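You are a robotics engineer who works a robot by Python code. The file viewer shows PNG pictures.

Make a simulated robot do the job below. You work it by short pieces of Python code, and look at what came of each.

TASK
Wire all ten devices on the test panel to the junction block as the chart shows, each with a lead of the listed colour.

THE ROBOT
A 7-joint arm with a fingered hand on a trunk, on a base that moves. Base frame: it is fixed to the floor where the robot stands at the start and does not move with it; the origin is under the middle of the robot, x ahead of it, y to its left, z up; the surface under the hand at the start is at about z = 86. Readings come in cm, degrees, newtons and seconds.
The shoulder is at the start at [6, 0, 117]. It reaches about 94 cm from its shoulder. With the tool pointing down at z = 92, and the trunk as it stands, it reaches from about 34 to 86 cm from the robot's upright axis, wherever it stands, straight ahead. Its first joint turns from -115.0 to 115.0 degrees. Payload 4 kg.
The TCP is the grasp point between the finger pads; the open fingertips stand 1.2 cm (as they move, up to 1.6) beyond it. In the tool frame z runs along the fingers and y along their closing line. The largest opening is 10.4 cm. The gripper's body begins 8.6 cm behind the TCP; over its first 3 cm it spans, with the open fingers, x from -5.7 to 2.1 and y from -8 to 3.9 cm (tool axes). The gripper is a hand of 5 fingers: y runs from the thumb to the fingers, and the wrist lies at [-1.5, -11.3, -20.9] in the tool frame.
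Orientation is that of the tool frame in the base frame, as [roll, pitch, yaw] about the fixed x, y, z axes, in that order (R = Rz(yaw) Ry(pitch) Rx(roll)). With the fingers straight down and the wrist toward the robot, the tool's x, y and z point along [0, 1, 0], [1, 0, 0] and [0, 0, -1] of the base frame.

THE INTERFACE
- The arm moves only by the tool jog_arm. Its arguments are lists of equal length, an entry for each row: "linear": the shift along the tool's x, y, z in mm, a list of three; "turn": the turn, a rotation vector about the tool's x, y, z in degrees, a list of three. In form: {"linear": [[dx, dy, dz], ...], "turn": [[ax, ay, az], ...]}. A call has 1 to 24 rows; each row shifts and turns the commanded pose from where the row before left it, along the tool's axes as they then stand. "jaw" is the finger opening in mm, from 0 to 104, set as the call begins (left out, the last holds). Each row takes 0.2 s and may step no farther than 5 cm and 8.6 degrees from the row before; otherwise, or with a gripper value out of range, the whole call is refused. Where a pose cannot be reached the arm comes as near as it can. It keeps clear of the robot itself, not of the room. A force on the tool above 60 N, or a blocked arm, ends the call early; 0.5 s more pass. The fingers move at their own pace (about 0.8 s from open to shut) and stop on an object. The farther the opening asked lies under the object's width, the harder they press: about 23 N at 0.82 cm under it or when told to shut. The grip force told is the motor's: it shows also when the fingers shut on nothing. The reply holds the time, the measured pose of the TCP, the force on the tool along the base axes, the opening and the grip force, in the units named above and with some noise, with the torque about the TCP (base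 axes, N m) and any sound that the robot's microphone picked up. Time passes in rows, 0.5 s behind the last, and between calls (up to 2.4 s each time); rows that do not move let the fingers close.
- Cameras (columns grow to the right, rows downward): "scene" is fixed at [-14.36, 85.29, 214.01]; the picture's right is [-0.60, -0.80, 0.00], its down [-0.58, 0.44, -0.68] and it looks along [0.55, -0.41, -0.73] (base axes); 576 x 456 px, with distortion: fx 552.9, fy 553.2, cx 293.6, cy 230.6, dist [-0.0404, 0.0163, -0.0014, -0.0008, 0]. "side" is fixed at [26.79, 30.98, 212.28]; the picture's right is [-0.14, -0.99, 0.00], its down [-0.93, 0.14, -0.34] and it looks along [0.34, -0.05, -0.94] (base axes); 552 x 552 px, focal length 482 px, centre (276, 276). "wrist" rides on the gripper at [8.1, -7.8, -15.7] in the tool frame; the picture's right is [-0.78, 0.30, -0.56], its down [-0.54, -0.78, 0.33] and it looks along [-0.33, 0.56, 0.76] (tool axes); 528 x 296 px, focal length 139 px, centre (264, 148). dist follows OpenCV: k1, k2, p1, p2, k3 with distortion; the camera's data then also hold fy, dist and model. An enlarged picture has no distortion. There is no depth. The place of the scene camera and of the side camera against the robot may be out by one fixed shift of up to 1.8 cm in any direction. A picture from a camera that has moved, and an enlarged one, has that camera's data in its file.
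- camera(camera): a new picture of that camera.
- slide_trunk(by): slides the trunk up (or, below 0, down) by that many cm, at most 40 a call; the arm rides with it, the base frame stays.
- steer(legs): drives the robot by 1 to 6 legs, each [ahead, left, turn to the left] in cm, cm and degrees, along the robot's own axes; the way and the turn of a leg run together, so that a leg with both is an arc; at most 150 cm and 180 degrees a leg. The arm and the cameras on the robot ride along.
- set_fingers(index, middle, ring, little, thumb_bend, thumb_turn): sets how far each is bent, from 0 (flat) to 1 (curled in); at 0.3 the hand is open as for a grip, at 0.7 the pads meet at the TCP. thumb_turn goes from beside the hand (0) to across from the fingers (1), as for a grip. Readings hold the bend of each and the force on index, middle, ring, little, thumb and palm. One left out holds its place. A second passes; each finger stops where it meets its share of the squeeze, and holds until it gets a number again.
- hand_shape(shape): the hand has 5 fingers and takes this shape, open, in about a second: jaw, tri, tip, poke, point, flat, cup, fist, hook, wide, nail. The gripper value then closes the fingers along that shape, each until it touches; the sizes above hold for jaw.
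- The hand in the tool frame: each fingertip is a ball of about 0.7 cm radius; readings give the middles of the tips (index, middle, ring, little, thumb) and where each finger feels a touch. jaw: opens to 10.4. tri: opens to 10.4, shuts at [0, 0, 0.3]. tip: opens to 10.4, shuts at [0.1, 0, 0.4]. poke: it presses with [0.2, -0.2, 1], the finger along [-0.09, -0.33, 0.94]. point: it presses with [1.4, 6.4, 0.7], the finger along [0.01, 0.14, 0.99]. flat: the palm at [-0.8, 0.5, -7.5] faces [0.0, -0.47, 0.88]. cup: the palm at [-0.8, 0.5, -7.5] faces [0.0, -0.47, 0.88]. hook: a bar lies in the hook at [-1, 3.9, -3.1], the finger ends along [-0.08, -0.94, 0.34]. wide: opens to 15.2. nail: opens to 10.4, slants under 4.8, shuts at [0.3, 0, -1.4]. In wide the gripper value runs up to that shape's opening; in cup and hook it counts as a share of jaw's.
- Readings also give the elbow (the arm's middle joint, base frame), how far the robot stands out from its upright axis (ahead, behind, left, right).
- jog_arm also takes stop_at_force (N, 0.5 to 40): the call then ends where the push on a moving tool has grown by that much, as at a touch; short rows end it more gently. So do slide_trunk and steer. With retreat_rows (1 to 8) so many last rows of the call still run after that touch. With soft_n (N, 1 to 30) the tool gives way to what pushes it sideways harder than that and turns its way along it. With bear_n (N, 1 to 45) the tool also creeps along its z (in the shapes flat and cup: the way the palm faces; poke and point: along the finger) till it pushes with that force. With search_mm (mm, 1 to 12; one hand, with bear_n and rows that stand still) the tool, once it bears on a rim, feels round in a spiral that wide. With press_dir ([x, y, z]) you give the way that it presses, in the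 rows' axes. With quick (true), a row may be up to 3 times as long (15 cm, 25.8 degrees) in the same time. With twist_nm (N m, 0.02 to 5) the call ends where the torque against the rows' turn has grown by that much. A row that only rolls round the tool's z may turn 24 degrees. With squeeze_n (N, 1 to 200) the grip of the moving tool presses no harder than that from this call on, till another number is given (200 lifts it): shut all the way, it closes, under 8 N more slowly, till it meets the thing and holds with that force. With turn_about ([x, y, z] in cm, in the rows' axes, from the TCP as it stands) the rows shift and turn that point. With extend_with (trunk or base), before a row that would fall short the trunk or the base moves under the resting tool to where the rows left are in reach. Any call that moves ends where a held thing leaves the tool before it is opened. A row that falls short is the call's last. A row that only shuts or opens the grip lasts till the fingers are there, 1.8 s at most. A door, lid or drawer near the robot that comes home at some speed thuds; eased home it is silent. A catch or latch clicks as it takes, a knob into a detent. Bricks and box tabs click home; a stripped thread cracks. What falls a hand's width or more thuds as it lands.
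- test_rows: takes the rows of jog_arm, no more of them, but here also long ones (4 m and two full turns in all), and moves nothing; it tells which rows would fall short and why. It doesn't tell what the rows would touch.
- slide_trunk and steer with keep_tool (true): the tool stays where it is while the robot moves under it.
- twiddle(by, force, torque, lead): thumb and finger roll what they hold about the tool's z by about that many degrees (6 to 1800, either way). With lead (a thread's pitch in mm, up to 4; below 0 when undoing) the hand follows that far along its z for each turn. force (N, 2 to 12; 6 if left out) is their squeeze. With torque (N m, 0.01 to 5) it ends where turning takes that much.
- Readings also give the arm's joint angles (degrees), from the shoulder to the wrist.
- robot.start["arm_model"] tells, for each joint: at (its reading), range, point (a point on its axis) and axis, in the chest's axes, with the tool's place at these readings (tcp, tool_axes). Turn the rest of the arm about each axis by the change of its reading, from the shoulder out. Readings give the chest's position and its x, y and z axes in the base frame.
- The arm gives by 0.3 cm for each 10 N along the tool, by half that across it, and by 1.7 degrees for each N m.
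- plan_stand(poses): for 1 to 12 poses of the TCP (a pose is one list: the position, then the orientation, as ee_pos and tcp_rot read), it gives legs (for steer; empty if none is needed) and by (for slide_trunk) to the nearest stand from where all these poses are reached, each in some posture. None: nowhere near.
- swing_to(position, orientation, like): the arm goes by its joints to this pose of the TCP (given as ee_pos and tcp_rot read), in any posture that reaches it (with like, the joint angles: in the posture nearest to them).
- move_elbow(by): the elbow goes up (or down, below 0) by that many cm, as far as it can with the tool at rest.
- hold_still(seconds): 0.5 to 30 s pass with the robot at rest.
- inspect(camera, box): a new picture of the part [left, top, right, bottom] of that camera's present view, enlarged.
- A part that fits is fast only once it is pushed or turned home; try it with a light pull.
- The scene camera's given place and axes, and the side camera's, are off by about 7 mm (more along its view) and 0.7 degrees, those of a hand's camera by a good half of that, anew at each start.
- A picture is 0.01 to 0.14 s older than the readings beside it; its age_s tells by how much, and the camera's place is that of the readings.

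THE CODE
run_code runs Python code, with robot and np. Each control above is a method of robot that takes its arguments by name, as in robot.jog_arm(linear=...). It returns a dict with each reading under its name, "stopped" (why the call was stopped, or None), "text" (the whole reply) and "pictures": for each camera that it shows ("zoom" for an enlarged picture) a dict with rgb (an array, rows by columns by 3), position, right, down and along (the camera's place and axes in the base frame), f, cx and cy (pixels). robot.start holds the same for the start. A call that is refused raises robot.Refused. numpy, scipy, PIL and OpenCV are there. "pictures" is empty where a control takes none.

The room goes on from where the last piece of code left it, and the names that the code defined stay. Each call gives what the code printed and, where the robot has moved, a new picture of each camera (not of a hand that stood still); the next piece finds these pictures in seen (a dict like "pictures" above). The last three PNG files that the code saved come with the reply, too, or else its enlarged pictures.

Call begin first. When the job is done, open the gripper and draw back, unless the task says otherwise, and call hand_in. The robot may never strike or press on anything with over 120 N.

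Request:
begin()

```text
The code runs in /workdir/runs/start0.
t: 0.0
ee_pos: [45.28, 9.56, 118.0]
tcp_rot: [179.9, 0.0, 90.0]
wrist_force: [0.2, 0.1, -0.3]
ft_torque: [0.02, 0.02, 0.0]
gripper_width: 10.37
finger_force: 0.1
shape: jaw
bend: [0.3, 0.3, 0.3, 0.3, 0.3, 0.97]
finger forces: [0.0, 0.0, 0.1, 0.1, 0.0, 0.1]
fingertips: [[0.64, 5.81, 0.36], [-1.14, 5.92, 0.39], [-2.89, 5.93, 0.02], [-4.34, 5.76, -1.84], [0.01, -5.94, 0.21]]
joint angles: [-7.2, -5.8, 8.2, 117.4, -15.6, 33.4, 26.0]
elbow: [2.73, -0.49, 151.6]
trunk travel left (down, up): [-75.0, 24.0]
robot x, y, heading: [-0.06, -0.16, 0.2]
stands out: [52.9, 27.6, 27.6, 27.6]
chest position: [0.04, 0.04, 116.95]
chest axes: [[1.0, 0.0, -0.0006], [0.0, 1.0, -0.0008], [0.0006, 0.0008, 1.0]]
at 0 s; pictures: scene, wrist, side
```

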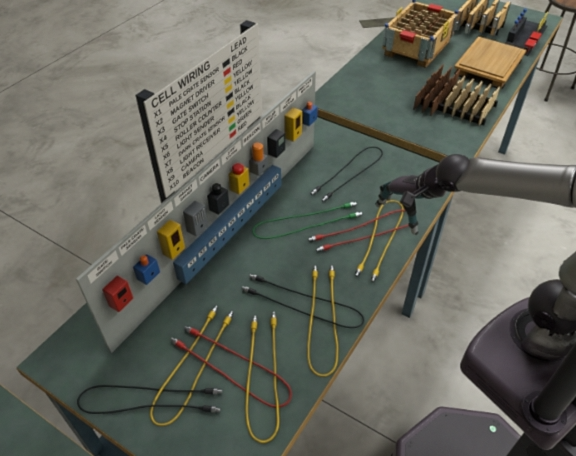

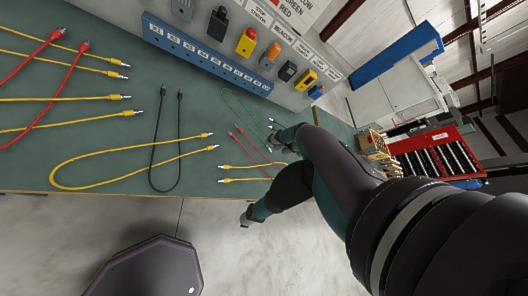

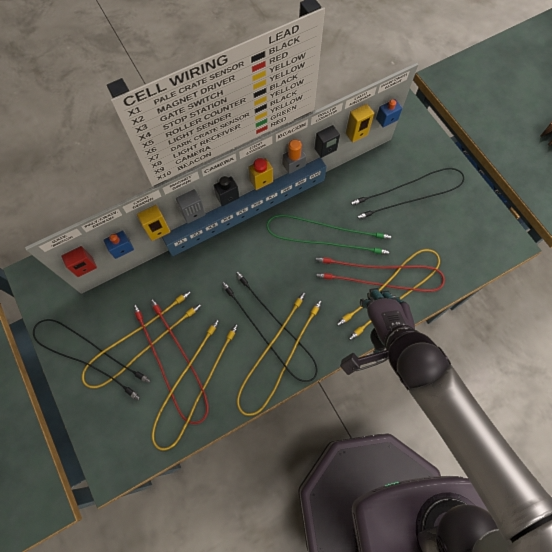

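```python
import numpy as np, cv2, time
from PIL import Image
print(robot.start.keys())
print(robot.start['arm_model'])
for k,v in robot.start['pictures'].items():
    print(k,{a:b for a,b in v.items() if a!='rgb'})
def save(p,name):
    Image.fromarray(p['rgb'] if isinstance(p,dict) else p).save(name)
r=robot.inspect(camera='side',box=[100,0,340,200]); save(r['pictures']['zoom'],'a.png')
print(r['pictures']['zoom']['rgb'].shape,{a:b for a,b in r['pictures']['zoom'].items() if a!='rgb'})
r=robot.inspect(camera='side',box=[20,150,220,310]); save(r['pictures']['zoom'],'b.png')
r=robot.inspect(camera='side',box=[220,50,430,220]); save(r['pictures']['zoom'],'c.png')
```

```text
dict_keys(['stopped', 'text', 't', 'ee_pos', 'tcp_rot', 'wrist_force', 'ft_torque', 'gripper_width', 'finger_force', 'shape', 'bend', 'finger forces', 'fingertips', 'joint angles', 'elbow', 'trunk travel left (down, up)', 'robot x, y, heading', 'stands out', 'chest position', 'chest axes', 'pictures', 'arm_model'])
{'at': [-7.2, -5.8, 8.23, 117.38, -15.6, 33.41, 26.02], 'range': [[-112.0, 112.0], [-18.0, 155.0], [-147.0, 147.0], [2.0, 152.0], [-164.0, 164.0], [-115.0, 115.0], [-172.0, 172.0]], 'point': [[5.94, -0.09, -9.99], [5.93, -0.1, 0.01], [4.87, -0.24, 10.46], [2.4, -0.57, 34.83], [12.46, 2.14, 30.71], [33.83, 7.9, 21.95], [38.04, 7.9, 16.36]], 'axis': [[0.0006, 0.0008, -1.0], [-0.1253, 0.9921, 0.0007], [-0.1008, -0.0135, 0.9948], [-0.2654, 0.964, -0.0138], [0.8978, 0.2419, -0.3681], [-0.3502, 0.8989, -0.2634], [0.6023, 0.0007, -0.7983]], 'slides': [False, False, False, False, False, False, False], 'tcp': [45.18, 9.42, 1.04], 'tool_axes': [[0.0, 1.0, 0.0009], [1.0, 0.0, 0.0006], [0.0006, 0.0009, -1.0]]}
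scene {'position': array([-14.36,  85.29, 214.01]), 'right': array([-0.6002, -0.7998,  0.    ]), 'down': array([-0.5837,  0.438 , -0.6837]), 'along': array([ 0.5468, -0.4104, -0.7298]), 'f': 552.9, 'cx': 293.6, 'cy': 230.6, 'fy': 553.2, 'dist': array([-0.0404,  0.0163, -0.0014, -0.0008,  0.    ]), 'model': 'radial', 'age_s': 0.048}
wrist {'position': array([ 37.69,  17.73, 133.51]), 'right': array([ 0.2967, -0.7753,  0.5576]), 'down': array([-0.7771, -0.5354, -0.3308]), 'along': array([ 0.555 , -0.3352, -0.7613]), 'f': 139.4, 'cx': 264.0, 'cy': 148.0, 'age_s': 0.036}
side {'position': array([ 26.79,  30.98, 212.28]), 'right': array([-0.1439, -0.9896,  0.    ]), 'down': array([-0.9305,  0.1353, -0.3404]), 'along': array([ 0.3368, -0.049 , -0.9403]), 'f': 481.6, 'cx': 276.0, 'cy': 276.0, 'age_s': 0.067}
(552, 552, 3) {'position': array([ 26.79,  30.98, 212.28]), 'right': array([-0.1439, -0.9896,  0.    ]), 'down': array([-0.9305,  0.1353, -0.3404]), 'along': array([ 0.3368, -0.049 , -0.9403]), 'f': 1107.8, 'cx': 404.8, 'cy': 634.8, 'age_s': 0.067}
at 0 s; pictures: a.png, b.png, c.png
```

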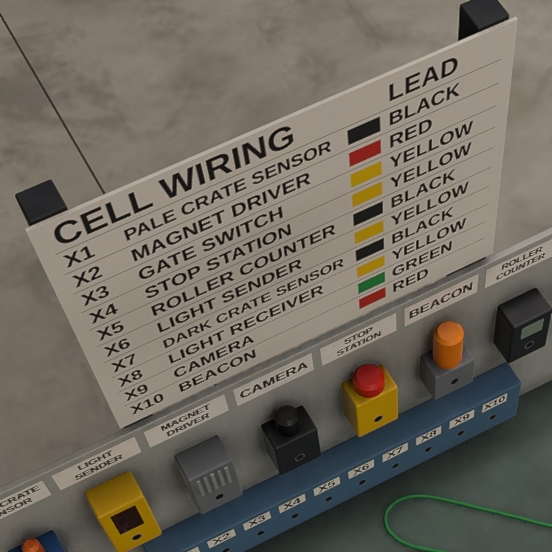

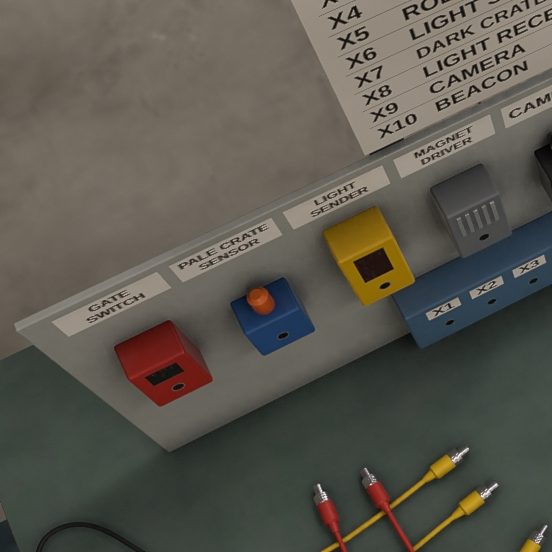

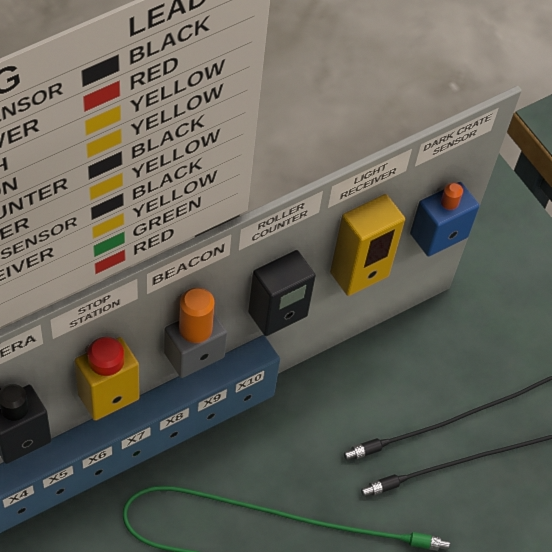

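```python
def zoom(cam,box,name=None):
    p=robot.inspect(camera=cam,box=[int(b) for b in box])['pictures']['zoom']
    if name: save(p,name)
    return p
zoom('side',[20,260,250,490],'a.png')
zoom('side',[200,250,380,430],'b.png')
zoom('side',[260,150,480,370],'c.png')
```

```text
at 0 s; pictures: a.png, b.png, c.png
```

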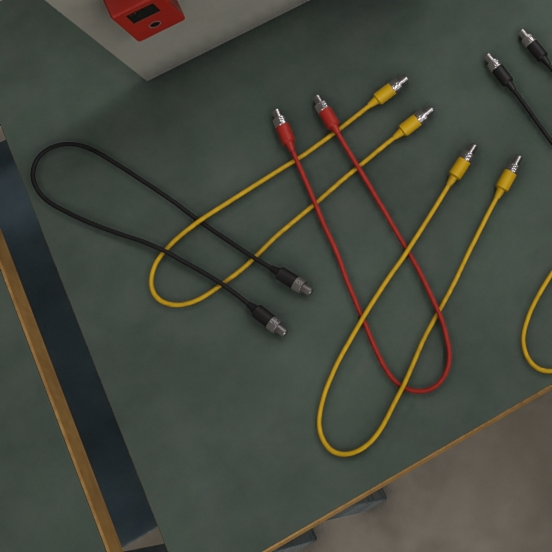

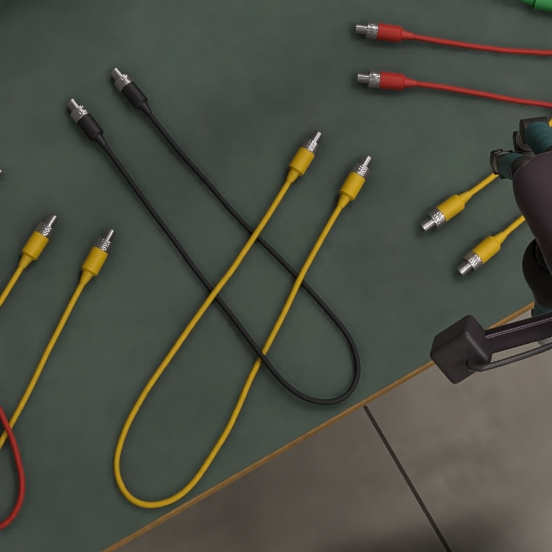

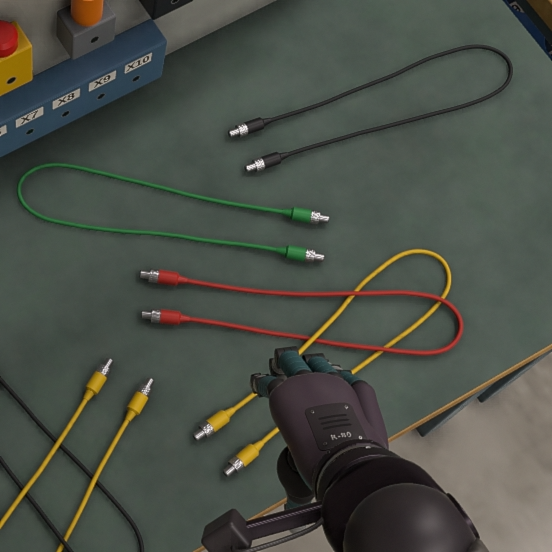

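```python
zoom('side',[170,270,262,362],'a.png')
zoom('scene',[160,170,290,290],'b.png')
zoom('scene',[170,280,290,370],'c.png')
```

```text
at 0 s; pictures: a.png, b.png, c.png
```

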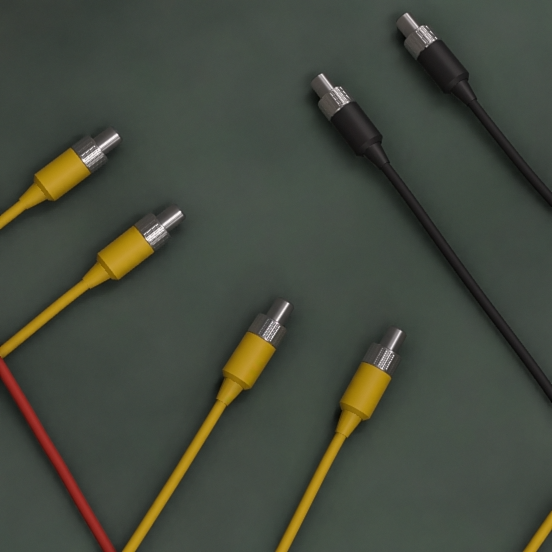

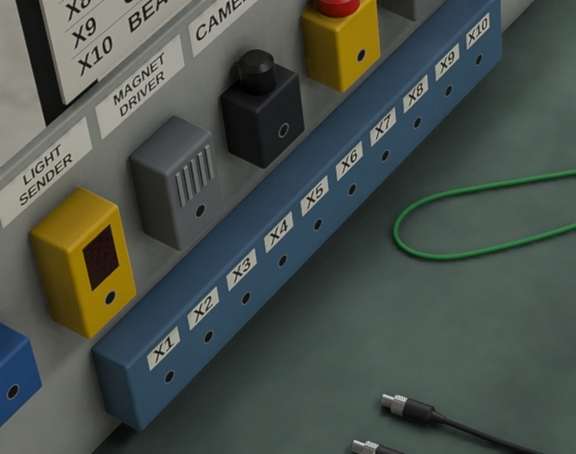

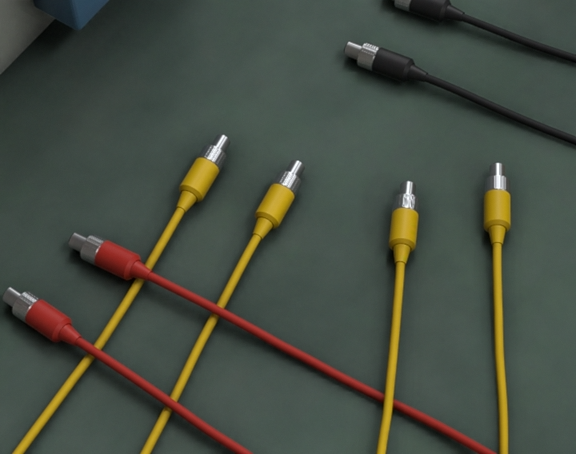

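```python
from scipy.spatial.transform import Rotation as Rot
def ray(p,u,v):
    f=p['f']; fy=p.get('fy',f)
    x=(u-p['cx'])/f; y=(v-p['cy'])/fy
    if 'dist' in p and p['dist'] is not None:
        K=np.array([[f,0,p['cx']],[0,fy,p['cy']],[0,0,1.]])
        x,y=cv2.undistortPoints(np.array([[[u,v]]],float),K,np.array(p['dist'],float))[0,0]
    d=np.array(p['right'])*x+np.array(p['down'])*y+np.array(p['along'])
    return np.array(p['position'],float),d/np.linalg.norm(d)
def proj(p,X):
    X=np.atleast_2d(np.array(X,float))-np.array(p['position'])
    x=X@np.array(p['right']);y=X@np.array(p['down']);z=X@np.array(p['along'])
    x=x/z;y=y/z
    if 'dist' in p and p['dist'] is not None:
        k1,k2,p1,p2,k3=p['dist']; r2=x*x+y*y; s=1+k1*r2+k2*r2*r2+k3*r2**3
        x,y=x*s+2*p1*x*y+p2*(r2+2*x*x), y*s+p1*(r2+2*y*y)+2*p2*x*y
    o=np.stack([p['cx']+p['f']*x,p['cy']+p.get('fy',p['f'])*y],1)
    return o[0] if len(o)==1 else o
def tri(rays):
    A=np.zeros((3,3));b=np.zeros(3)
    for o,d in rays:
        M=np.eye(3)-np.outer(d,d);A+=M;b+=M@o
    X=np.linalg.solve(A,b)
    return X,[np.linalg.norm(np.cross(X-o,d)) for o,d in rays]
def onz(p,u,v,z):
    o,d=ray(p,u,v); return o+d*(z-o[2])/d[2]
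np.set_printoptions(precision=2,suppress=True,linewidth=160)
Z={}
Z['s1']=zoom('side',[60,200,180,320],'a.png')
Z['s2']=zoom('side',[160,160,280,280],'b.png')
Z['s3']=zoom('side',[280,90,410,220],'c.png')
for k in Z: print(k,Z[k]['f'],Z[k]['cx'],Z[k]['cy'])
```

```text
s1 2215.6 993.6 349.6
s2 2215.6 533.6 533.6
s3 2045.1 -17.0 789.8
at 0 s; pictures: a.png, b.png, c.png
```

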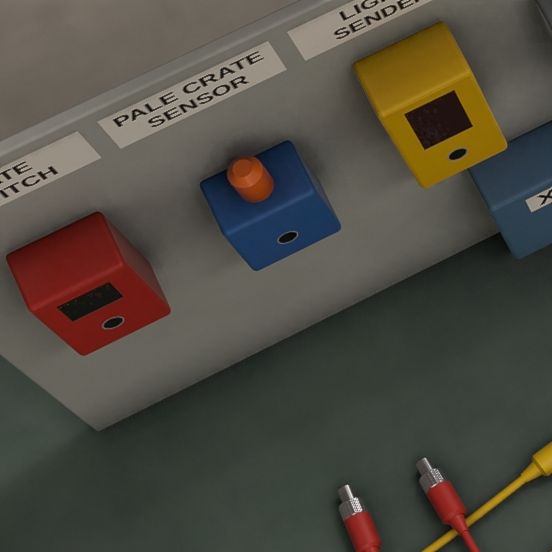

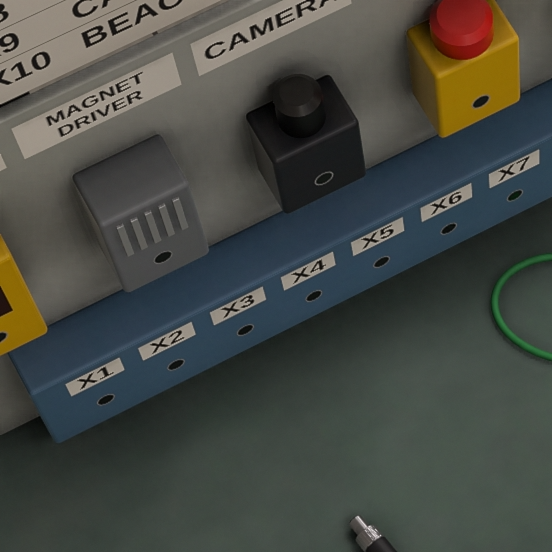

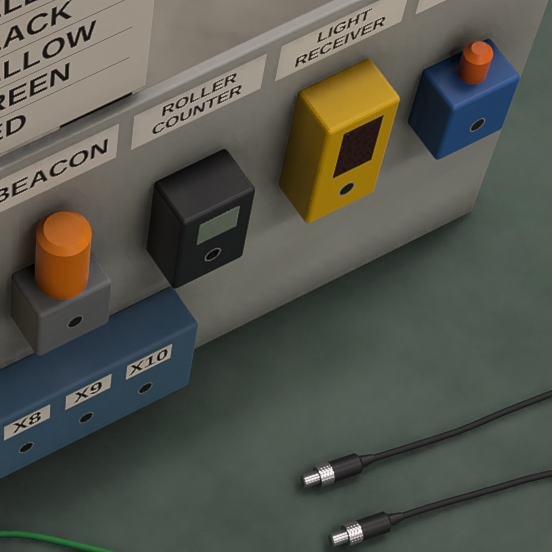

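```python
Z['c1']=zoom('scene',[70,220,210,330],'a.png')
Z['c2']=zoom('scene',[165,165,305,275],'b.png')
Z['c3']=zoom('scene',[220,80,360,190],'c.png')
for k in Z: print(k,Z[k]['f'],Z[k]['cx'],Z[k]['cy'])
```

```text
s1 2215.6 993.6 349.6
s2 2215.6 533.6 533.6
s3 2045.1 -17.0 789.8
c1 2250.6 916.4 44.7
c2 2270.6 529.0 270.4
c3 2268.0 302.6 619.9
at 0 s; pictures: a.png, b.png, c.png
```

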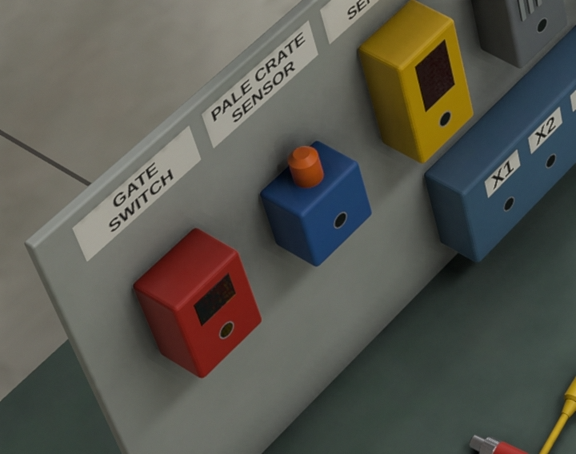

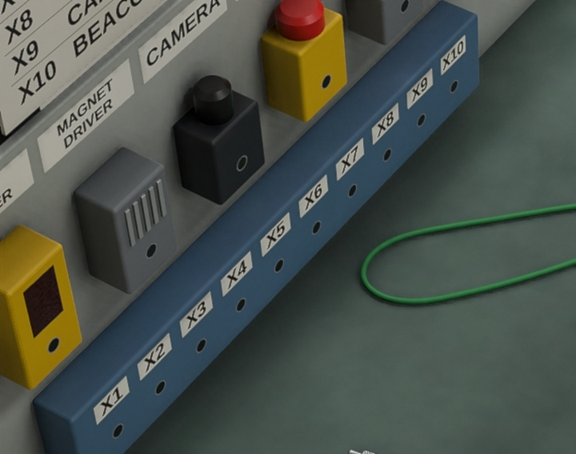

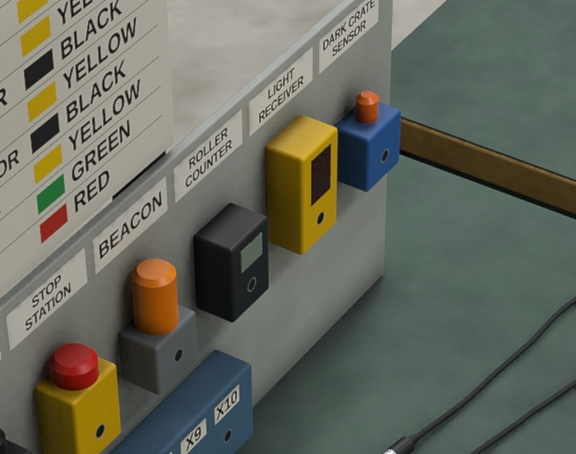

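```python
obs={
'gate':[('s1',113,323),('c1',226.5,329.5)],
'pale':[('s1',288,237.5),('c1',340.5,220)],
'sender':[('s1',458,154),('c1',445,119.5),('c2',54,345)],
'magnet':[('s2',163,257),('c1',542,25.5),('c2',151,251)],
'camera':[('s2',323.5,178),('c2',241.5,162.5)],
'stop':[('s2',481,101),('c2',326.5,81.5),('c3',100,431)],
'beacon':[('s3',75,321),('c3',178.5,355)],
'roller':[('s3',212,254.5),('c3',252,284.5)],
'receiver':[('s3',347,189),('c3',320,218.5)],
'dark':[('s3',478,124.5),('c3',385,156.5)],
'X1':[('s2',106,399),('c2',118.5,431),('c1',509,204)],
'X2':[('s2',176,364.5),('c2',160.5,387.5)],
'X3':[('s2',245.5,330),('c2',201.5,345.5)],
'X4':[('s2',314,295.5),('c2',241,305)],
'X5':[('s2',381.5,261.5),('c2',279,266)],
'X6':[('s2',448.5,227.5),('c2',316.5,228)],
'X7':[('s2',515,194.5),('c2',352.5,190.5)],
'X8':[('s3',26,447),('c2',387.5,154.5)],
'X9':[('s3',86,417),('c2',421.5,120)],
'X10':[('s3',145,387.5),('c2',454.5,86.5)],
}
S0={}
for k,v in obs.items():
    X,e=tri([ray(Z[a],u,w) for a,u,w in v]); S0[k]=X
    print(k,X,np.round(e,2))
print('panel corner',tri([ray(Z['s3'],472,212),ray(Z['c3'],384,275)]))
print('red tip',tri([ray(Z['s1'],344,487),ray(Z['c1'],473,441)]))
P=np.array(list(S0.values()))
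c=P.mean(0);u,s,vt=np.linalg.svd(P-c);print(c,vt,s)
```

```text
gate [ 73.53  70.5  104.59] [0.15 0.15]
pale [ 76.98  61.28 104.66] [0.1 0.1]
sender [ 80.47  52.09 104.73] [0.07 0.05 0.05]
magnet [ 83.89  42.91 104.85] [0.02 0.   0.02]
camera [ 87.25  33.77 105.11] [0.02 0.02]
stop [ 90.68  24.57 105.16] [0.1  0.06 0.03]
beacon [ 94.09  15.48 105.35] [0.12 0.12]
roller [ 97.39   6.42 105.52] [0.17 0.17]
receiver [100.95  -2.77 105.44] [0.17 0.17]
dark [104.4  -11.94 105.47] [0.24 0.24]
X1 [81.88 48.49 92.03] [0.03 0.01 0.03]
X2 [83.45 44.18 92.14] [0.02 0.02]
X3 [85.06 39.87 92.19] [0. 0.]
X4 [86.7  35.56 92.21] [0.02 0.02]
X5 [88.35 31.27 92.2 ] [0.04 0.04]
X6 [89.99 26.94 92.23] [0.09 0.09]
X7 [91.57 22.64 92.37] [0.09 0.09]
X8 [93.09 18.39 92.53] [0.11 0.11]
X9 [94.73 14.07 92.53] [0.13 0.13]
X10 [96.32  9.79 92.58] [0.16 0.16]
panel corner (array([110.34, -17.12,  87.18]), [np.float64(0.23944551606293388), np.float64(0.2394455160629243)])
red tip (array([65.37, 60.99, 94.68]), [np.float64(0.8087938548799672), np.float64(0.8087938548799634)])
[89.04 29.18 98.69] [[ 0.35 -0.94  0.01]
 [-0.01  0.01  1.  ]
 [-0.94 -0.35 -0.01]] [98.06 28.6   0.16]
at 0 s; pictures: none, as the robot has not moved
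```

```python
ps=robot.start['pictures']['side']
for uv in [(541,249),(97,506),(417,88),(3,268)]:
    X=onz(ps,*uv,86.5); print(uv,X,X[:2]@np.array([0.936,0.351]),X[:2]@np.array([-0.351,0.936]))
def st(r):
    print('t',r['t'],'pos',r['ee_pos'],'rot',r['tcp_rot'],'F',r['wrist_force'],'w',r['gripper_width'],'ff',r['finger_force'],'stop',r['stopped'])
def jaw(j,n=3,**k):
    return robot.jog_arm(linear=[[0,0,0]]*n,turn=[[0,0,0]]*n,jaw=j,**k)
for sh in ['tri','nail','tip']:
    r=robot.hand_shape(shape=sh)
    print(sh,r['bend'],r['fingertips'])
    for j in [35,16]:
        r=jaw(j); print(j,r['gripper_width'],r['bend'],r['fingertips'])
    print(list(r['pictures'].keys()))
    a=zoom('scene',[360,150,480,245])['rgb']; b=zoom('wrist',[200,90,400,240])['rgb']
    h=max(a.shape[0],b.shape[0]); 
    save(np.hstack([np.pad(a,((0,h-a.shape[0]),(0,0),(0,0))),np.pad(b,((0,h-b.shape[0]),(0,0),(0,0)))]),sh+'.png')
print(r['text'])
```

```text
(541, 249) [ 69.09 -51.09  86.5 ] 46.73164416287351 -72.07355875363908
(97, 506) [20.62 74.71 86.5 ] 45.52339882213459 62.69025718681959
(417, 88) [129.28 -30.02  86.5 ] 110.46944332758102 -73.47088123152567
(3, 268) [85.17 99.58 86.5 ] 114.67233496786497 63.30694404232263
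tri [0.31, 0.3, 0.92, 0.92, 0.3, 0.97] [[0.81, 5.81, 0.34], [-0.89, 5.91, 0.37], [-2.55, -0.73, -5.05], [-3.68, -0.91, -5.43], [0.01, -5.94, 0.21]]
35 3.57 [0.57, 0.57, 0.95, 0.96, 0.56, 1.0] [[0.88, 2.54, 0.46], [-0.81, 2.52, 0.44], [-2.47, -0.7, -5.5], [-3.66, -0.83, -6.17], [-0.04, -2.51, 0.27]]
16 1.65 [0.63, 0.64, 0.95, 0.96, 0.63, 1.0] [[0.87, 1.5, 0.46], [-0.78, 1.49, 0.38], [-2.54, -0.69, -5.61], [-3.58, -0.75, -6.12], [-0.05, -1.6, 0.3]]
[]
nail [0.3, 0.91, 0.95, 0.96, 0.3, 0.98] [[0.07, 5.99, 0.21], [-0.87, -0.4, -4.45], [-2.54, -0.69, -5.61], [-3.58, -0.75, -6.12], [0.03, -5.87, 0.2]]
35 3.45 [0.67, 0.93, 0.95, 0.96, 0.47, 1.0] [[0.11, 2.54, -1.34], [-0.9, -0.42, -4.68], [-2.43, -0.76, -5.51], [-3.66, -0.81, -6.13], [0.09, -2.64, -1.44]]
16 1.6 [0.73, 0.93, 0.95, 0.96, 0.5, 1.0] [[0.33, 1.58, -1.24], [-0.9, -0.42, -4.68], [-2.43, -0.76, -5.51], [-3.68, -0.84, -6.2], [0.22, -1.56, -1.49]]
[]
tip [0.33, 0.93, 0.95, 0.96, 0.35, 0.98] [[0.02, 5.67, 0.34], [-0.9, -0.42, -4.68], [-2.43, -0.76, -5.51], [-3.68, -0.84, -6.2], [0.14, -5.83, 0.18]]
35 3.42 [0.56, 0.93, 0.95, 0.96, 0.56, 1.0] [[0.02, 2.35, 0.37], [-0.9, -0.42, -4.68], [-2.43, -0.76, -5.51], [-3.68, -0.84, -6.2], [0.01, -2.54, 0.35]]
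16 1.62 [0.64, 0.93, 0.95, 0.96, 0.64, 1.0] [[0.14, 1.54, 0.37], [-0.9, -0.42, -4.68], [-2.43, -0.76, -5.51], [-3.68, -0.84, -6.2], [-0.06, -1.62, 0.29]]
[]
t: 14.4
ee_pos: [45.24, 9.54, 118.07]
tcp_rot: [-180.0, 0.1, 90.0]
wrist_force: [-0.8, -0.3, -0.2]
mean force: [-0.14, 0.15, 0.06]
ft_torque: [0.0, 0.02, 0.0]
gripper_width: 1.62
finger_force: 0.2
shape: tip
bend: [0.64, 0.93, 0.95, 0.96, 0.64, 1.0]
finger forces: [0.0, 0.1, 0.0, 0.0, 0.1, 0.0]
fingertips: [[0.14, 1.54, 0.37], [-0.9, -0.42, -4.68], [-2.43, -0.76, -5.51], [-3.68, -0.84, -6.2], [-0.06, -1.62, 0.29]]
joint angles: [-7.2, -6.0, 8.1, 117.4, -15.5, 33.6, 25.8]
elbow: [2.38, -0.41, 151.84]
joints allow a turn about the tool's z of: [170.0, -10.0]
trunk travel left (down, up): [-75.0, 24.0]
robot x, y, heading: [-0.06, -0.16, 0.2]
stands out: [49.5, 27.6, 27.6, 27.6]
chest position: [0.04, 0.04, 116.95]
chest axes: [[1.0, 0.0, -0.0006], [0.0, 1.0, -0.0008], [0.0006, 0.0008, 1.0]]
at 14 s; pictures: scene, wrist, side, tri.png, nail.png, tip.png
```

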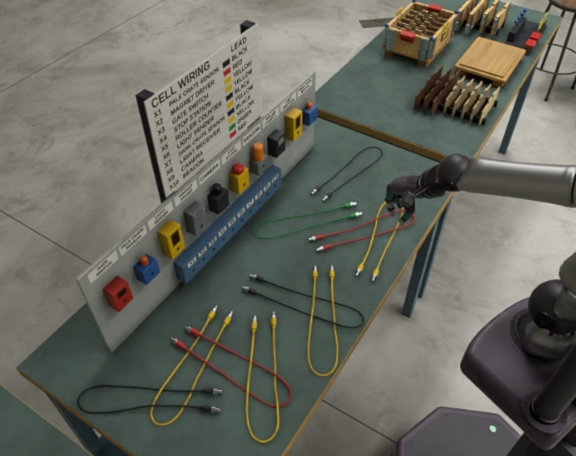

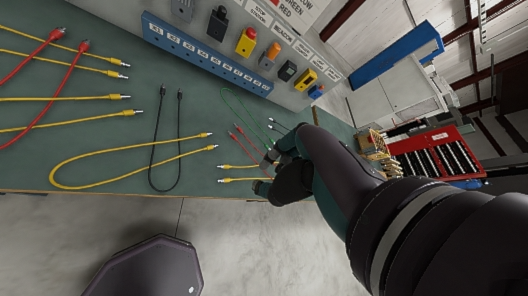

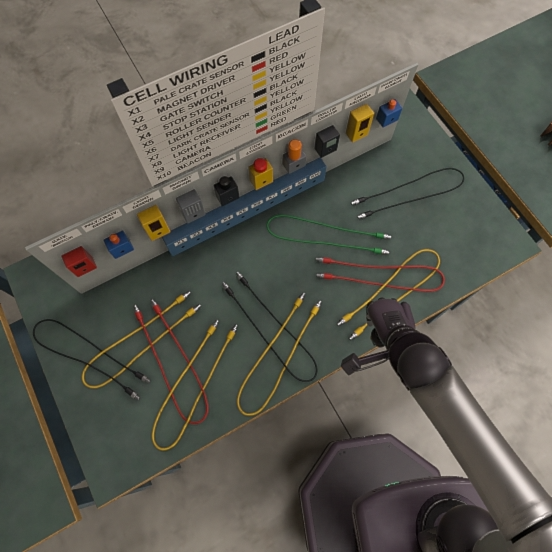

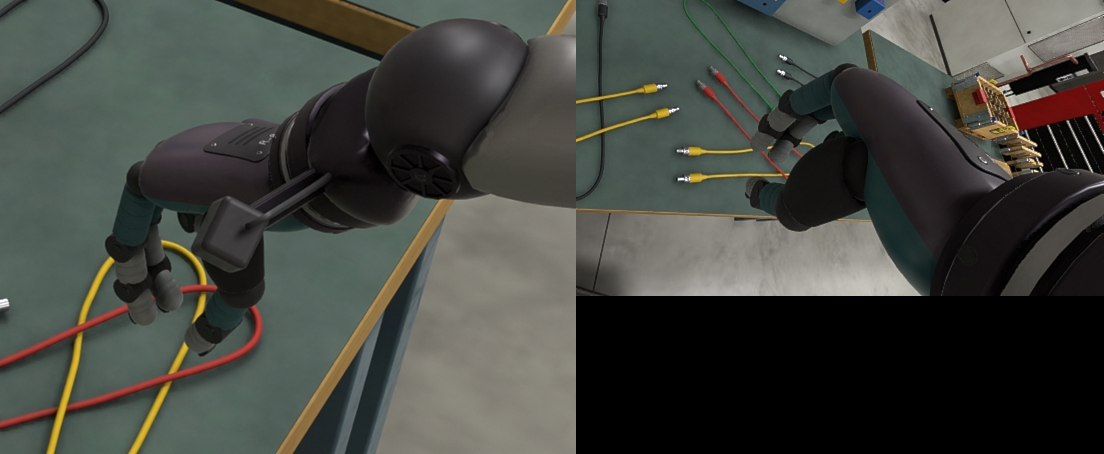

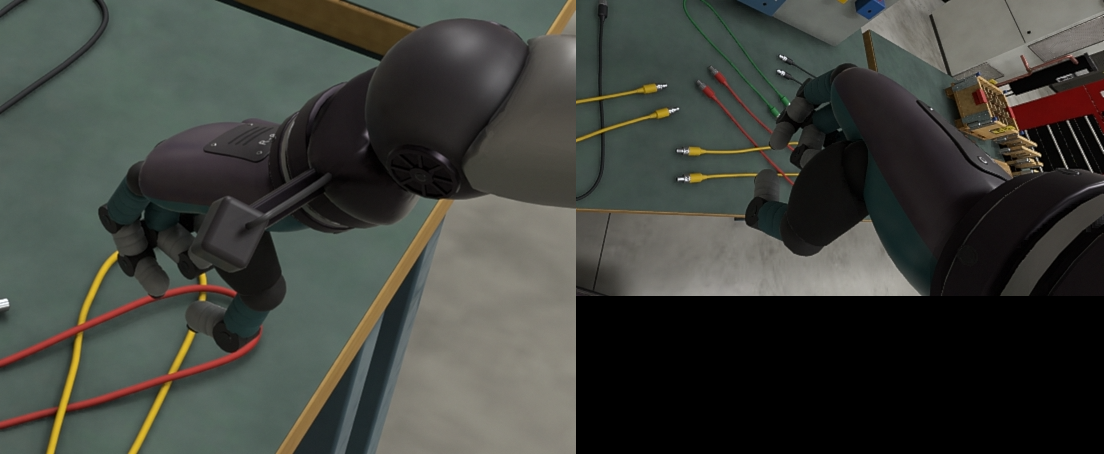

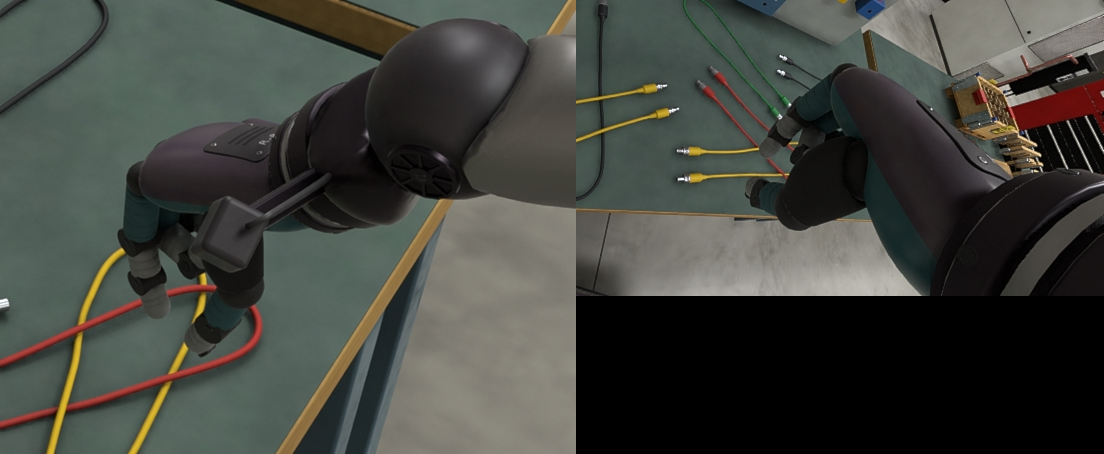

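```python
AM=robot.start['arm_model']
Q0=np.array(AM['at']);QR=np.array(AM['range']);AP=np.array(AM['point']);AX=np.array(AM['axis']);AX/=np.linalg.norm(AX,axis=1)[:,None]
T0p=np.array(AM['tcp']);T0R=np.array(AM['tool_axes']).T
u_,_,vt_=np.linalg.svd(T0R);T0R=u_@vt_
def rv(w):
    return cv2.Rodrigues(np.array(w,float))[0]
def lg(R): return Rot.from_matrix(R).as_rotvec()
def fk(q):
    R=np.eye(3);t=np.zeros(3);pts=[];axs=[]
    for i in range(7):
        pts.append(R@AP[i]+t);axs.append(R@AX[i])
        Ri=rv(AX[i]*np.radians(q[i]-Q0[i]))
        t=R@(AP[i]-Ri@AP[i])+t;R=R@Ri
    return R@T0p+t,R@T0R,np.array(pts),np.array(axs)
def ik(p,R,q,it=60,margin=3):
    q=np.array(q,float)
    for _ in range(it):
        pp,RR,pts,axs=fk(q)
        e=np.r_[p-pp,20*lg(R@RR.T)]
        if np.linalg.norm(e)<0.02: break
        J=np.vstack([np.cross(axs,pp-pts).T,20*axs.T])
        dq=np.degrees(J.T@np.linalg.solve(J@J.T+2*np.eye(6),e))
        m=np.abs(dq).max()
        if m>20:dq*=20/m
        q=np.clip(q+dq,QR[:,0]+margin,QR[:,1]-margin)
    return q,np.linalg.norm(e)
ang=np.arctan2(0.351,0.936)
Nn=np.array([np.cos(ang),np.sin(ang),0]);Ll=np.array([-np.sin(ang),np.cos(ang),0]);Uu=np.array([0,0,1.])
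O=np.array([89.04,29.18,86.0]);RP=np.stack([Nn,Ll,Uu],1)
def W(n,l,u): return O+RP@np.array([n,l,u],float)
def PF(X): return (np.array(X)-O)@RP
def Rgrip(psi,th,phi=0):
    # psi: plug heading (deg, left of panel normal); th: forward tilt; phi: roll about plug axis
    c,s=np.cos(np.radians(th)),np.sin(np.radians(th))
    Rl=np.array([[c,0,s],[0,-1,0],[s,0,-c]])
    return RP@rv([0,0,np.radians(psi)])@rv([np.radians(phi),0,0])@Rl
print(np.linalg.det(Rgrip(0,40)))
rng=np.random.default_rng(0)
def sols(p,R,chest,Rc,n=25):
    out=[]
    for i in range(n):
        q=rng.uniform(QR[:,0],QR[:,1])*np.array([.5,.5,.5,1,1,1,1])
        q,e=ik(Rc.T@(p-chest),Rc.T@R,q)
        if e<0.1: out.append(q)
    return out
t0=time.time()
for hz in [31,50]:
  chest=W(-82,0,hz)
  for psi in range(-180,180,30):
    s=sols(W(-22,10,1),Rgrip(psi,40),chest,RP,16)
    if s:
        best=max(s,key=lambda q:np.minimum(q-QR[:,0],QR[:,1]-q).min())
        print(hz,psi,len(s),best.round(0))
    else: print(hz,psi,'none')
print(time.time()-t0)
```

```text
1.0
31 -180 none
31 -150 none
31 -120 none
31 -90 none
31 -60 10 [-23.  82.   9.  43. 139. -99.  22.]
31 -30 13 [-23.  70.  12.  73. 118. -77.  20.]
31 0 15 [-26.  61.   3.  95.  95. -53.  24.]
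31 30 14 [-28.  58.  -9. 109.  47. -37.  48.]
31 60 8 [ -4.  57.   1. 110.  -7. -39.  56.]
31 90 13 [ 46.  79.  53.  99.  10.  -5. -35.]
31 120 15 [ 26.  71.  26.  78.  45.  40. -71.]
31 150 11 [ 25.  86.  46.  51.   2.  69. -58.]
50 -180 none
50 -150 none
50 -120 none
50 -90 none
50 -60 none
50 -30 14 [-27.  98.   6.  47. 120. -71.  21.]
50 0 14 [-25.  91.   4.  73.  87. -54.  33.]
50 30 13 [-25.  89.  -6.  87.  43. -45.  56.]
50 60 6 [  1.  89.   6.  88.  -7. -48.  47.]
50 90 15 [ -6.  91. -15.  77. -47. -54.  78.]
50 120 13 [  7.  96.  -3.  54. -99. -55.  92.]
50 150 none
14.524160146713257
at 14 s; pictures: none, as the robot has not moved
```

```python
t0=time.time()
chest=W(-82,0,31)
def best_sol(p,R,chest,Rc,n=16):
    s=sols(p,R,chest,Rc,n)
    if not s: return None
    return max(s,key=lambda q:np.minimum(q-QR[:,0],QR[:,1]-q).min()).round(0)
print('reversed')
for psi in range(-180,180,30):
    print(psi,best_sol(W(-22,10,1),Rgrip(psi+180,-40),chest,RP))
print('vertical')
for psi in range(-180,180,30):
    print(psi,best_sol(W(-22,10,1),Rgrip(psi,0),chest,RP))
print('insert')
for l,u in [(44,19),(21,6),(0,6),(-21,6),(-44,19),(0,19)]:
    print(l,u,best_sol(W(-3,l,u),Rgrip(0,40),chest,RP),best_sol(W(-3,l,u),Rgrip(180,-40),chest,RP))
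print(time.time()-t0)
```

```text
reversed
-180 None
-150 [-37.  87. -42.  40.  -1.  89.  67.]
-120 [-40.  72. -22.  67. -35.  60.  69.]
-90 [-36.  61. -12.  89. -77.  40.  84.]
-60 [-30.  56. -10. 104.  43. -31. -64.]
-30 [ -1.  55.  10. 109.  -9. -35. -61.]
0 [  48.   84.   62.  103. -106.   10.  -36.]
30 [   2.   62.   -7.   86. -104.  -61.  -17.]
60 [   4.   71.   -5.   64. -129.  -81.  -15.]
90 [  19.   96.   72.   35.  144. -105.    2.]
120 None
150 None
vertical
-180 [ 23.  70.  37.  73.   3.  47. -98.]
-150 [   5.   71.   13.   56.   21.   73. -128.]
-120 [   4.   79.   26.   41.   -4.   92. -141.]
-90 [  -0.   84.   36.   33.  -26.  104. -160.]
-60 [  -6.   81.   28.   39.  146. -102.   -5.]
-30 [ -45.   91.  -74.   53. -133.  -92.  -63.]
0 [-38.  68. -28.  70. -10.  61. 119.]
30 [-38.  61. -23.  85. -28.  38. 109.]
60 [-43.  59. -33.  96. -20.   9.  79.]
90 [ -2.  52.  11. 101.  53. -16. -50.]
120 [ 17.  57.  28.  98.  34.  -3. -72.]
150 [ 29.  66.  42.  88.  -7.  21. -66.]
insert
44 19 None [ -32.   78.  -25.   17. -125.  -41.   86.]
21 6 [-31.  84.  -6.  30. 129. -66. -24.] [ -10.   70.   -2.   55. -105.  -33.   28.]
0 6 [-10.  69.   2.  61. 106. -47. -13.] [   7.   71.   -8.   54. -105.  -51.   19.]
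-21 6 [-14.  79. -50.  62.  12.  15. 109.] [ 22.  90. -40.  17. -85. -77.  29.]
-44 19 [  46.   84.   77.   34. -115.   50.  106.] None
0 19 [-43.  86. -89.  63.  55.  47.  96.] [  38.   80.   81.   55.  -41.   47. -102.]
14.844788789749146
at 14 s; pictures: none, as the robot has not moved
```

```python
r=robot.steer(legs=[[12,0,0],[0,0,20.5]])
print(r['text'])
def RR(r): return Rot.from_euler('xyz',r['tcp_rot'],degrees=True).as_matrix()
print(PF(r['ee_pos']),PF(r['chest position']))
```

```text
t: 16.8
ee_pos: [50.92, 24.8, 118.02]
tcp_rot: [-179.9, 0.1, 110.6]
wrist_force: [0.0, -0.1, 0.9]
ft_torque: [-0.01, 0.01, 0.03]
gripper_width: 1.64
finger_force: 0.1
shape: tip
bend: [0.64, 0.93, 0.95, 0.96, 0.64, 1.0]
finger forces: [0.1, 0.0, 0.0, 0.1, 0.1, 0.1]
fingertips: [[0.14, 1.54, 0.37], [-0.9, -0.42, -4.68], [-2.43, -0.76, -5.51], [-3.68, -0.84, -6.2], [-0.06, -1.62, 0.29]]
joint angles: [-7.2, -6.0, 8.2, 117.4, -15.5, 33.6, 25.8]
elbow: [14.17, 0.42, 151.78]
trunk travel left (down, up): [-75.0, 24.0]
robot x, y, heading: [11.88, -0.35, 20.3]
stands out: [49.5, 27.6, 27.6, 27.6]
chest position: [11.94, 0.08, 116.88]
chest axes: [[0.9367, 0.3502, -0.0006], [-0.3502, 0.9367, -0.0008], [0.0003, 0.0009, 1.0]]
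[-37.23   9.28  32.02] [-82.41  -0.18  30.88]
at 17 s; pictures: scene, wrist, side
```

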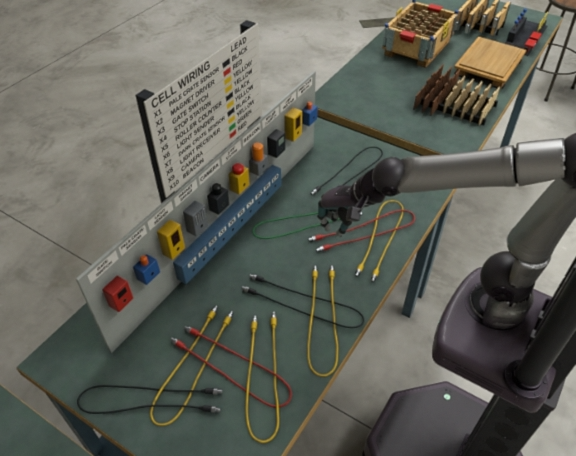

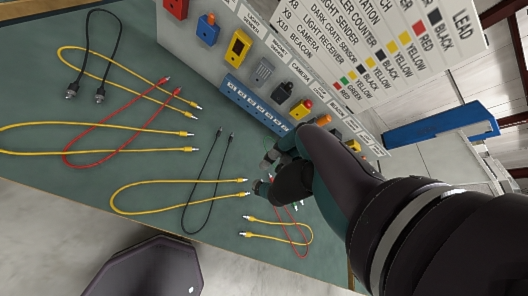

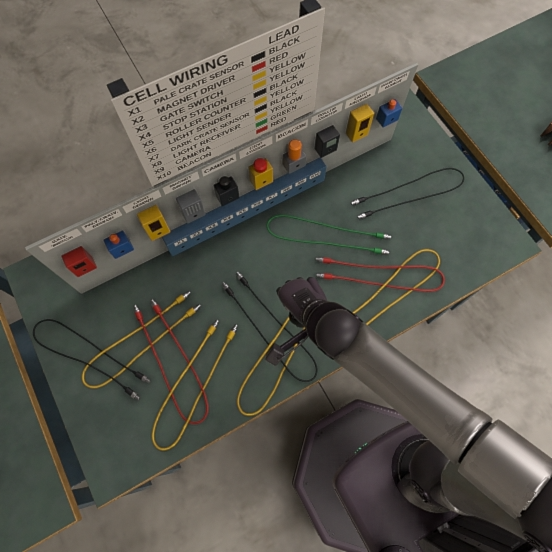

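```python
LAST={'r':r}
def call(name,**k):
    r=getattr(robot,name)(**k)
    if 'ee_pos' in r: LAST['r']=r
    return r
def pose(r=None):
    r=r or LAST['r']; return np.array(r['ee_pos'],float),RR(r)
def rows_for(p0,R0,way,ls=3.0,as_=7.0):
    lin=[];turn=[];p=p0.copy();R=R0.copy()
    for (p1,R1) in way:
        w=lg(R.T@R1);n=max(1,int(np.ceil(max(np.linalg.norm(p1-p)/ls,np.degrees(np.linalg.norm(w))/as_))))
        dp=(p1-p)/n;dR=rv(w/n)
        for i in range(n):
            lin.append((R.T@dp*10).tolist());turn.append(np.degrees(w/n).tolist());R=R@dR;p=p+dp
    return lin,turn
def test(way,ls=3.0,as_=7.0):
    p,R=pose();lin,turn=rows_for(p,R,way,400,170)
    return robot.test_rows(linear=lin,turn=turn)['text']
def go(way,ls=3.0,as_=7.0,**k):
    if isinstance(way,tuple): way=[way]
    p,R=pose();lin,turn=rows_for(p,R,way,ls,as_)
    for i in range(0,len(lin),24):
        r=call('jog_arm',linear=lin[i:i+24],turn=turn[i:i+24],**k)
        if r['stopped']:
            print('STOPPED',r['stopped']);break
    p,R=pose();e=np.linalg.norm(p-way[-1][0]);ea=np.degrees(np.linalg.norm(lg(R.T@way[-1][1])))
    if e>0.4 or ea>2: print('off target',round(e,2),round(ea,1))
    return r
def jaw(j,n=3,**k):
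    return call('jog_arm',linear=[[0,0,0]]*n,turn=[[0,0,0]]*n,jaw=j,**k)
def st(r=None):
    r=r or LAST['r']
    print('t',r['t'],'P',PF(r['ee_pos']),'F',np.array(r.get('mean force',r['wrist_force']))@RP,'w',r['gripper_width'],'ff',r['finger_force'],'q',np.round(r['joint angles']).astype(int).tolist(),'stop',r['stopped'])
way=[(W(-33,5,28),Rgrip(45,20)),(W(-25,0,22),Rgrip(0,40))]
print(test(way))
r=go(way);st();print(r['text'])
```

```text
every row is in reach
fingertips at the last pose, as now bent (base frame): [[66.5, 19.1, 107.7], [62.1, 19.4, 111.0], [60.3, 19.1, 110.6], [59.0, 18.7, 110.4], [65.3, 21.9, 107.8]]
t 20.7 P [-24.99   0.07  22.02] F [-0.32  0.01 -0.2 ] w 1.64 ff 0.2 q [-42, 28, -30, 112, -64, 38, 172] stop None
t: 20.7
ee_pos: [65.62, 20.47, 108.02]
tcp_rot: [-179.8, -40.0, 20.6]
wrist_force: [-0.3, -0.1, -0.2]
ft_torque: [0.03, -0.03, 0.01]
gripper_width: 1.64
finger_force: 0.2
shape: tip
bend: [0.64, 0.93, 0.95, 0.96, 0.64, 1.0]
finger forces: [0.1, 0.0, 0.1, 0.0, 0.1, 0.1]
fingertips: [[0.14, 1.54, 0.37], [-0.9, -0.42, -4.68], [-2.43, -0.76, -5.51], [-3.68, -0.84, -6.2], [-0.06, -1.62, 0.29]]
joint angles: [-42.3, 27.8, -30.1, 112.4, -63.7, 37.7, 172.3]
elbow: [24.9, 16.65, 148.06]
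joints allow a turn about the tool's z of: [140.0, -60.0]
trunk travel left (down, up): [-75.0, 24.0]
robot x, y, heading: [11.88, -0.35, 20.3]
stands out: [58.9, 27.6, 27.6, 27.6]
chest position: [12.1, 0.12, 117.15]
chest axes: [[0.9368, 0.3498, -0.0012], [-0.3498, 0.9368, -0.0012], [0.0007, 0.0015, 1.0]]
at 21 s; pictures: scene, wrist, side
```

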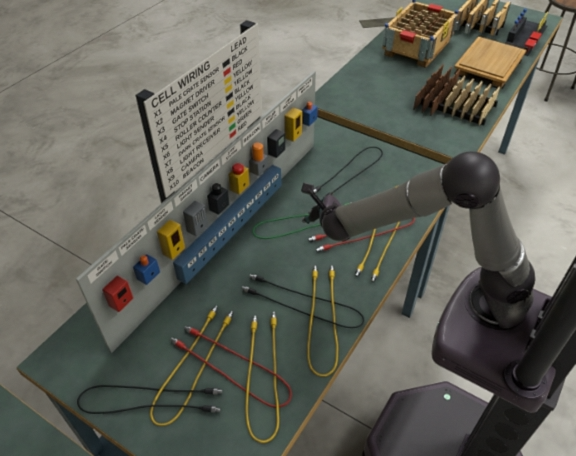

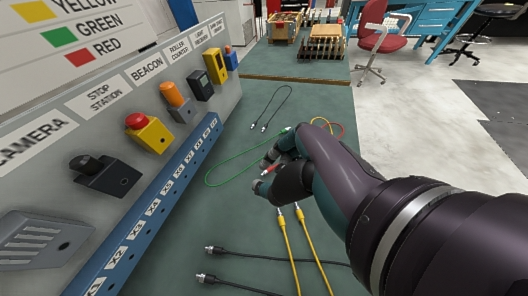

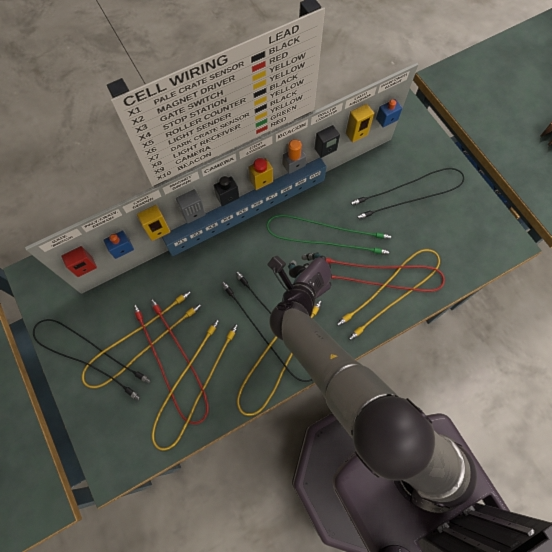

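```python
def chestpose():
    r=LAST['r'];return np.array(r['chest position']),np.array(r['chest axes']).T
def ikw(p,R,seed):
    c,Rc=chestpose();return ik(Rc.T@(p-c),Rc.T@R,seed)
go((W(-32,0,30),Rgrip(0,40)))
q,e=ikw(W(-32,0,30),Rgrip(0,40),[-20,40,0,100,95,-50,20]);print(q,e)
def eul(R): return Rot.from_matrix(R).as_euler('xyz',degrees=True).tolist()
def swing(p,R,like):
    return call('swing_to',position=list(map(float,p)),orientation=eul(R),like=list(map(float,like)))
r=swing(W(-32,0,30),Rgrip(0,40),q);st()
r=go((W(-22,0,16),Rgrip(0,40)));st()
CORR={'wrist':np.zeros(7),'side':np.zeros(7),'scene':np.zeros(7)}
def fix(p,cam=None,c=None):
    cam=cam or p['cam']; c=CORR[cam] if c is None else c
    raw=p.get('raw',p)
    R=np.stack([raw['right'],raw['down'],raw['along']],1).astype(float)
    u,_,vt=np.linalg.svd(R);R=u@vt
    q=dict(raw);q['raw']=raw;q['cam']=cam
    q['position']=np.array(raw['position'])+R@c[:3]
    R2=R@rv(np.radians(c[3:6]));q['right'],q['down'],q['along']=R2.T
    q['f']=raw['f']*(1+c[6]/100)
    if 'fy' in raw:q['fy']=raw['fy']*(1+c[6]/100)
    return q
SIZE={'wrist':(528,296),'side':(552,552),'scene':(576,456)}
def cam(name): return fix(robot.camera(camera=name)['pictures'][name],name)
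def look(name,X,sc=6,full=None):
    full=full or cam(name)
    if (np.array(X)-full['position'])@full['along']<=0: return None
    u,v=proj(full,X);w,h=SIZE[name];bw,bh=int(round(w/sc)),int(round(h/sc))
    if not(0<=u<w and 0<=v<h): return None
    l=int(np.clip(round(u-bw/2),0,w-bw));t=int(np.clip(round(v-bh/2),0,h-bh))
    return fix(zoom(name,[l,t,l+bw,t+bh]),name)
def rect(p,C,e1,e2,half=(1.5,1.5),res=0.02):
    a=np.arange(-half[0],half[0]+1e-6,res);b=np.arange(-half[1],half[1]+1e-6,res)
    A,B=np.meshgrid(a,b);X=C+A[...,None]*e1+B[...,None]*e2
    uv=proj(p,X.reshape(-1,3)).reshape(len(b),len(a),2).astype(np.float32)-PIXOFF
    return cv2.remap(p['rgb'],uv[...,0],uv[...,1],cv2.INTER_CUBIC)
PIXOFF=0.5
t0=time.time()
f=cam('wrist');ims=[]
for k in ['magnet','camera','stop','beacon','X3','X5','X7','X9']:
    p=look('wrist',S0[k],6,f)
    ims.append(rect(p,S0[k],-Ll,-Uu,(2.5,2.5)) if p else np.zeros((251,251,3),np.uint8))
print(time.time()-t0, {a:b for a,b in p['raw'].items() if a!='rgb'},p['rgb'].shape)
save(np.vstack([np.hstack(ims[:4]),np.hstack(ims[4:])]),'a.png')
```

```text
[-17.15   6.38   4.24 120.11 113.85 -55.31 -13.38] 0.0001505632907230262
t 27.0 P [-32.01  -0.03  29.97] F [ 0.92 -0.67 -0.5 ] w 1.64 ff 0.1 q [-22, 6, 0, 120, 114, -55, -14] stop None
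t 28.7 P [-22.06   0.08  15.92] F [-0.55  0.53  0.1 ] w 1.64 ff 0.1 q [-16, 36, 1, 108, 98, -47, 6] stop None
7.888127326965332 {'position': array([ 62.21,  27.51, 119.25]), 'right': array([-0.79, -0.61, -0.07]), 'down': array([-0.46,  0.66, -0.59]), 'along': array([ 0.41, -0.43, -0.8 ]), 'f': 836.6, 'cx': 582.0, 'cy': 313.0, 'age_s': 0.045} (296, 528, 3)
at 29 s; pictures: scene, wrist, side, a.png
```

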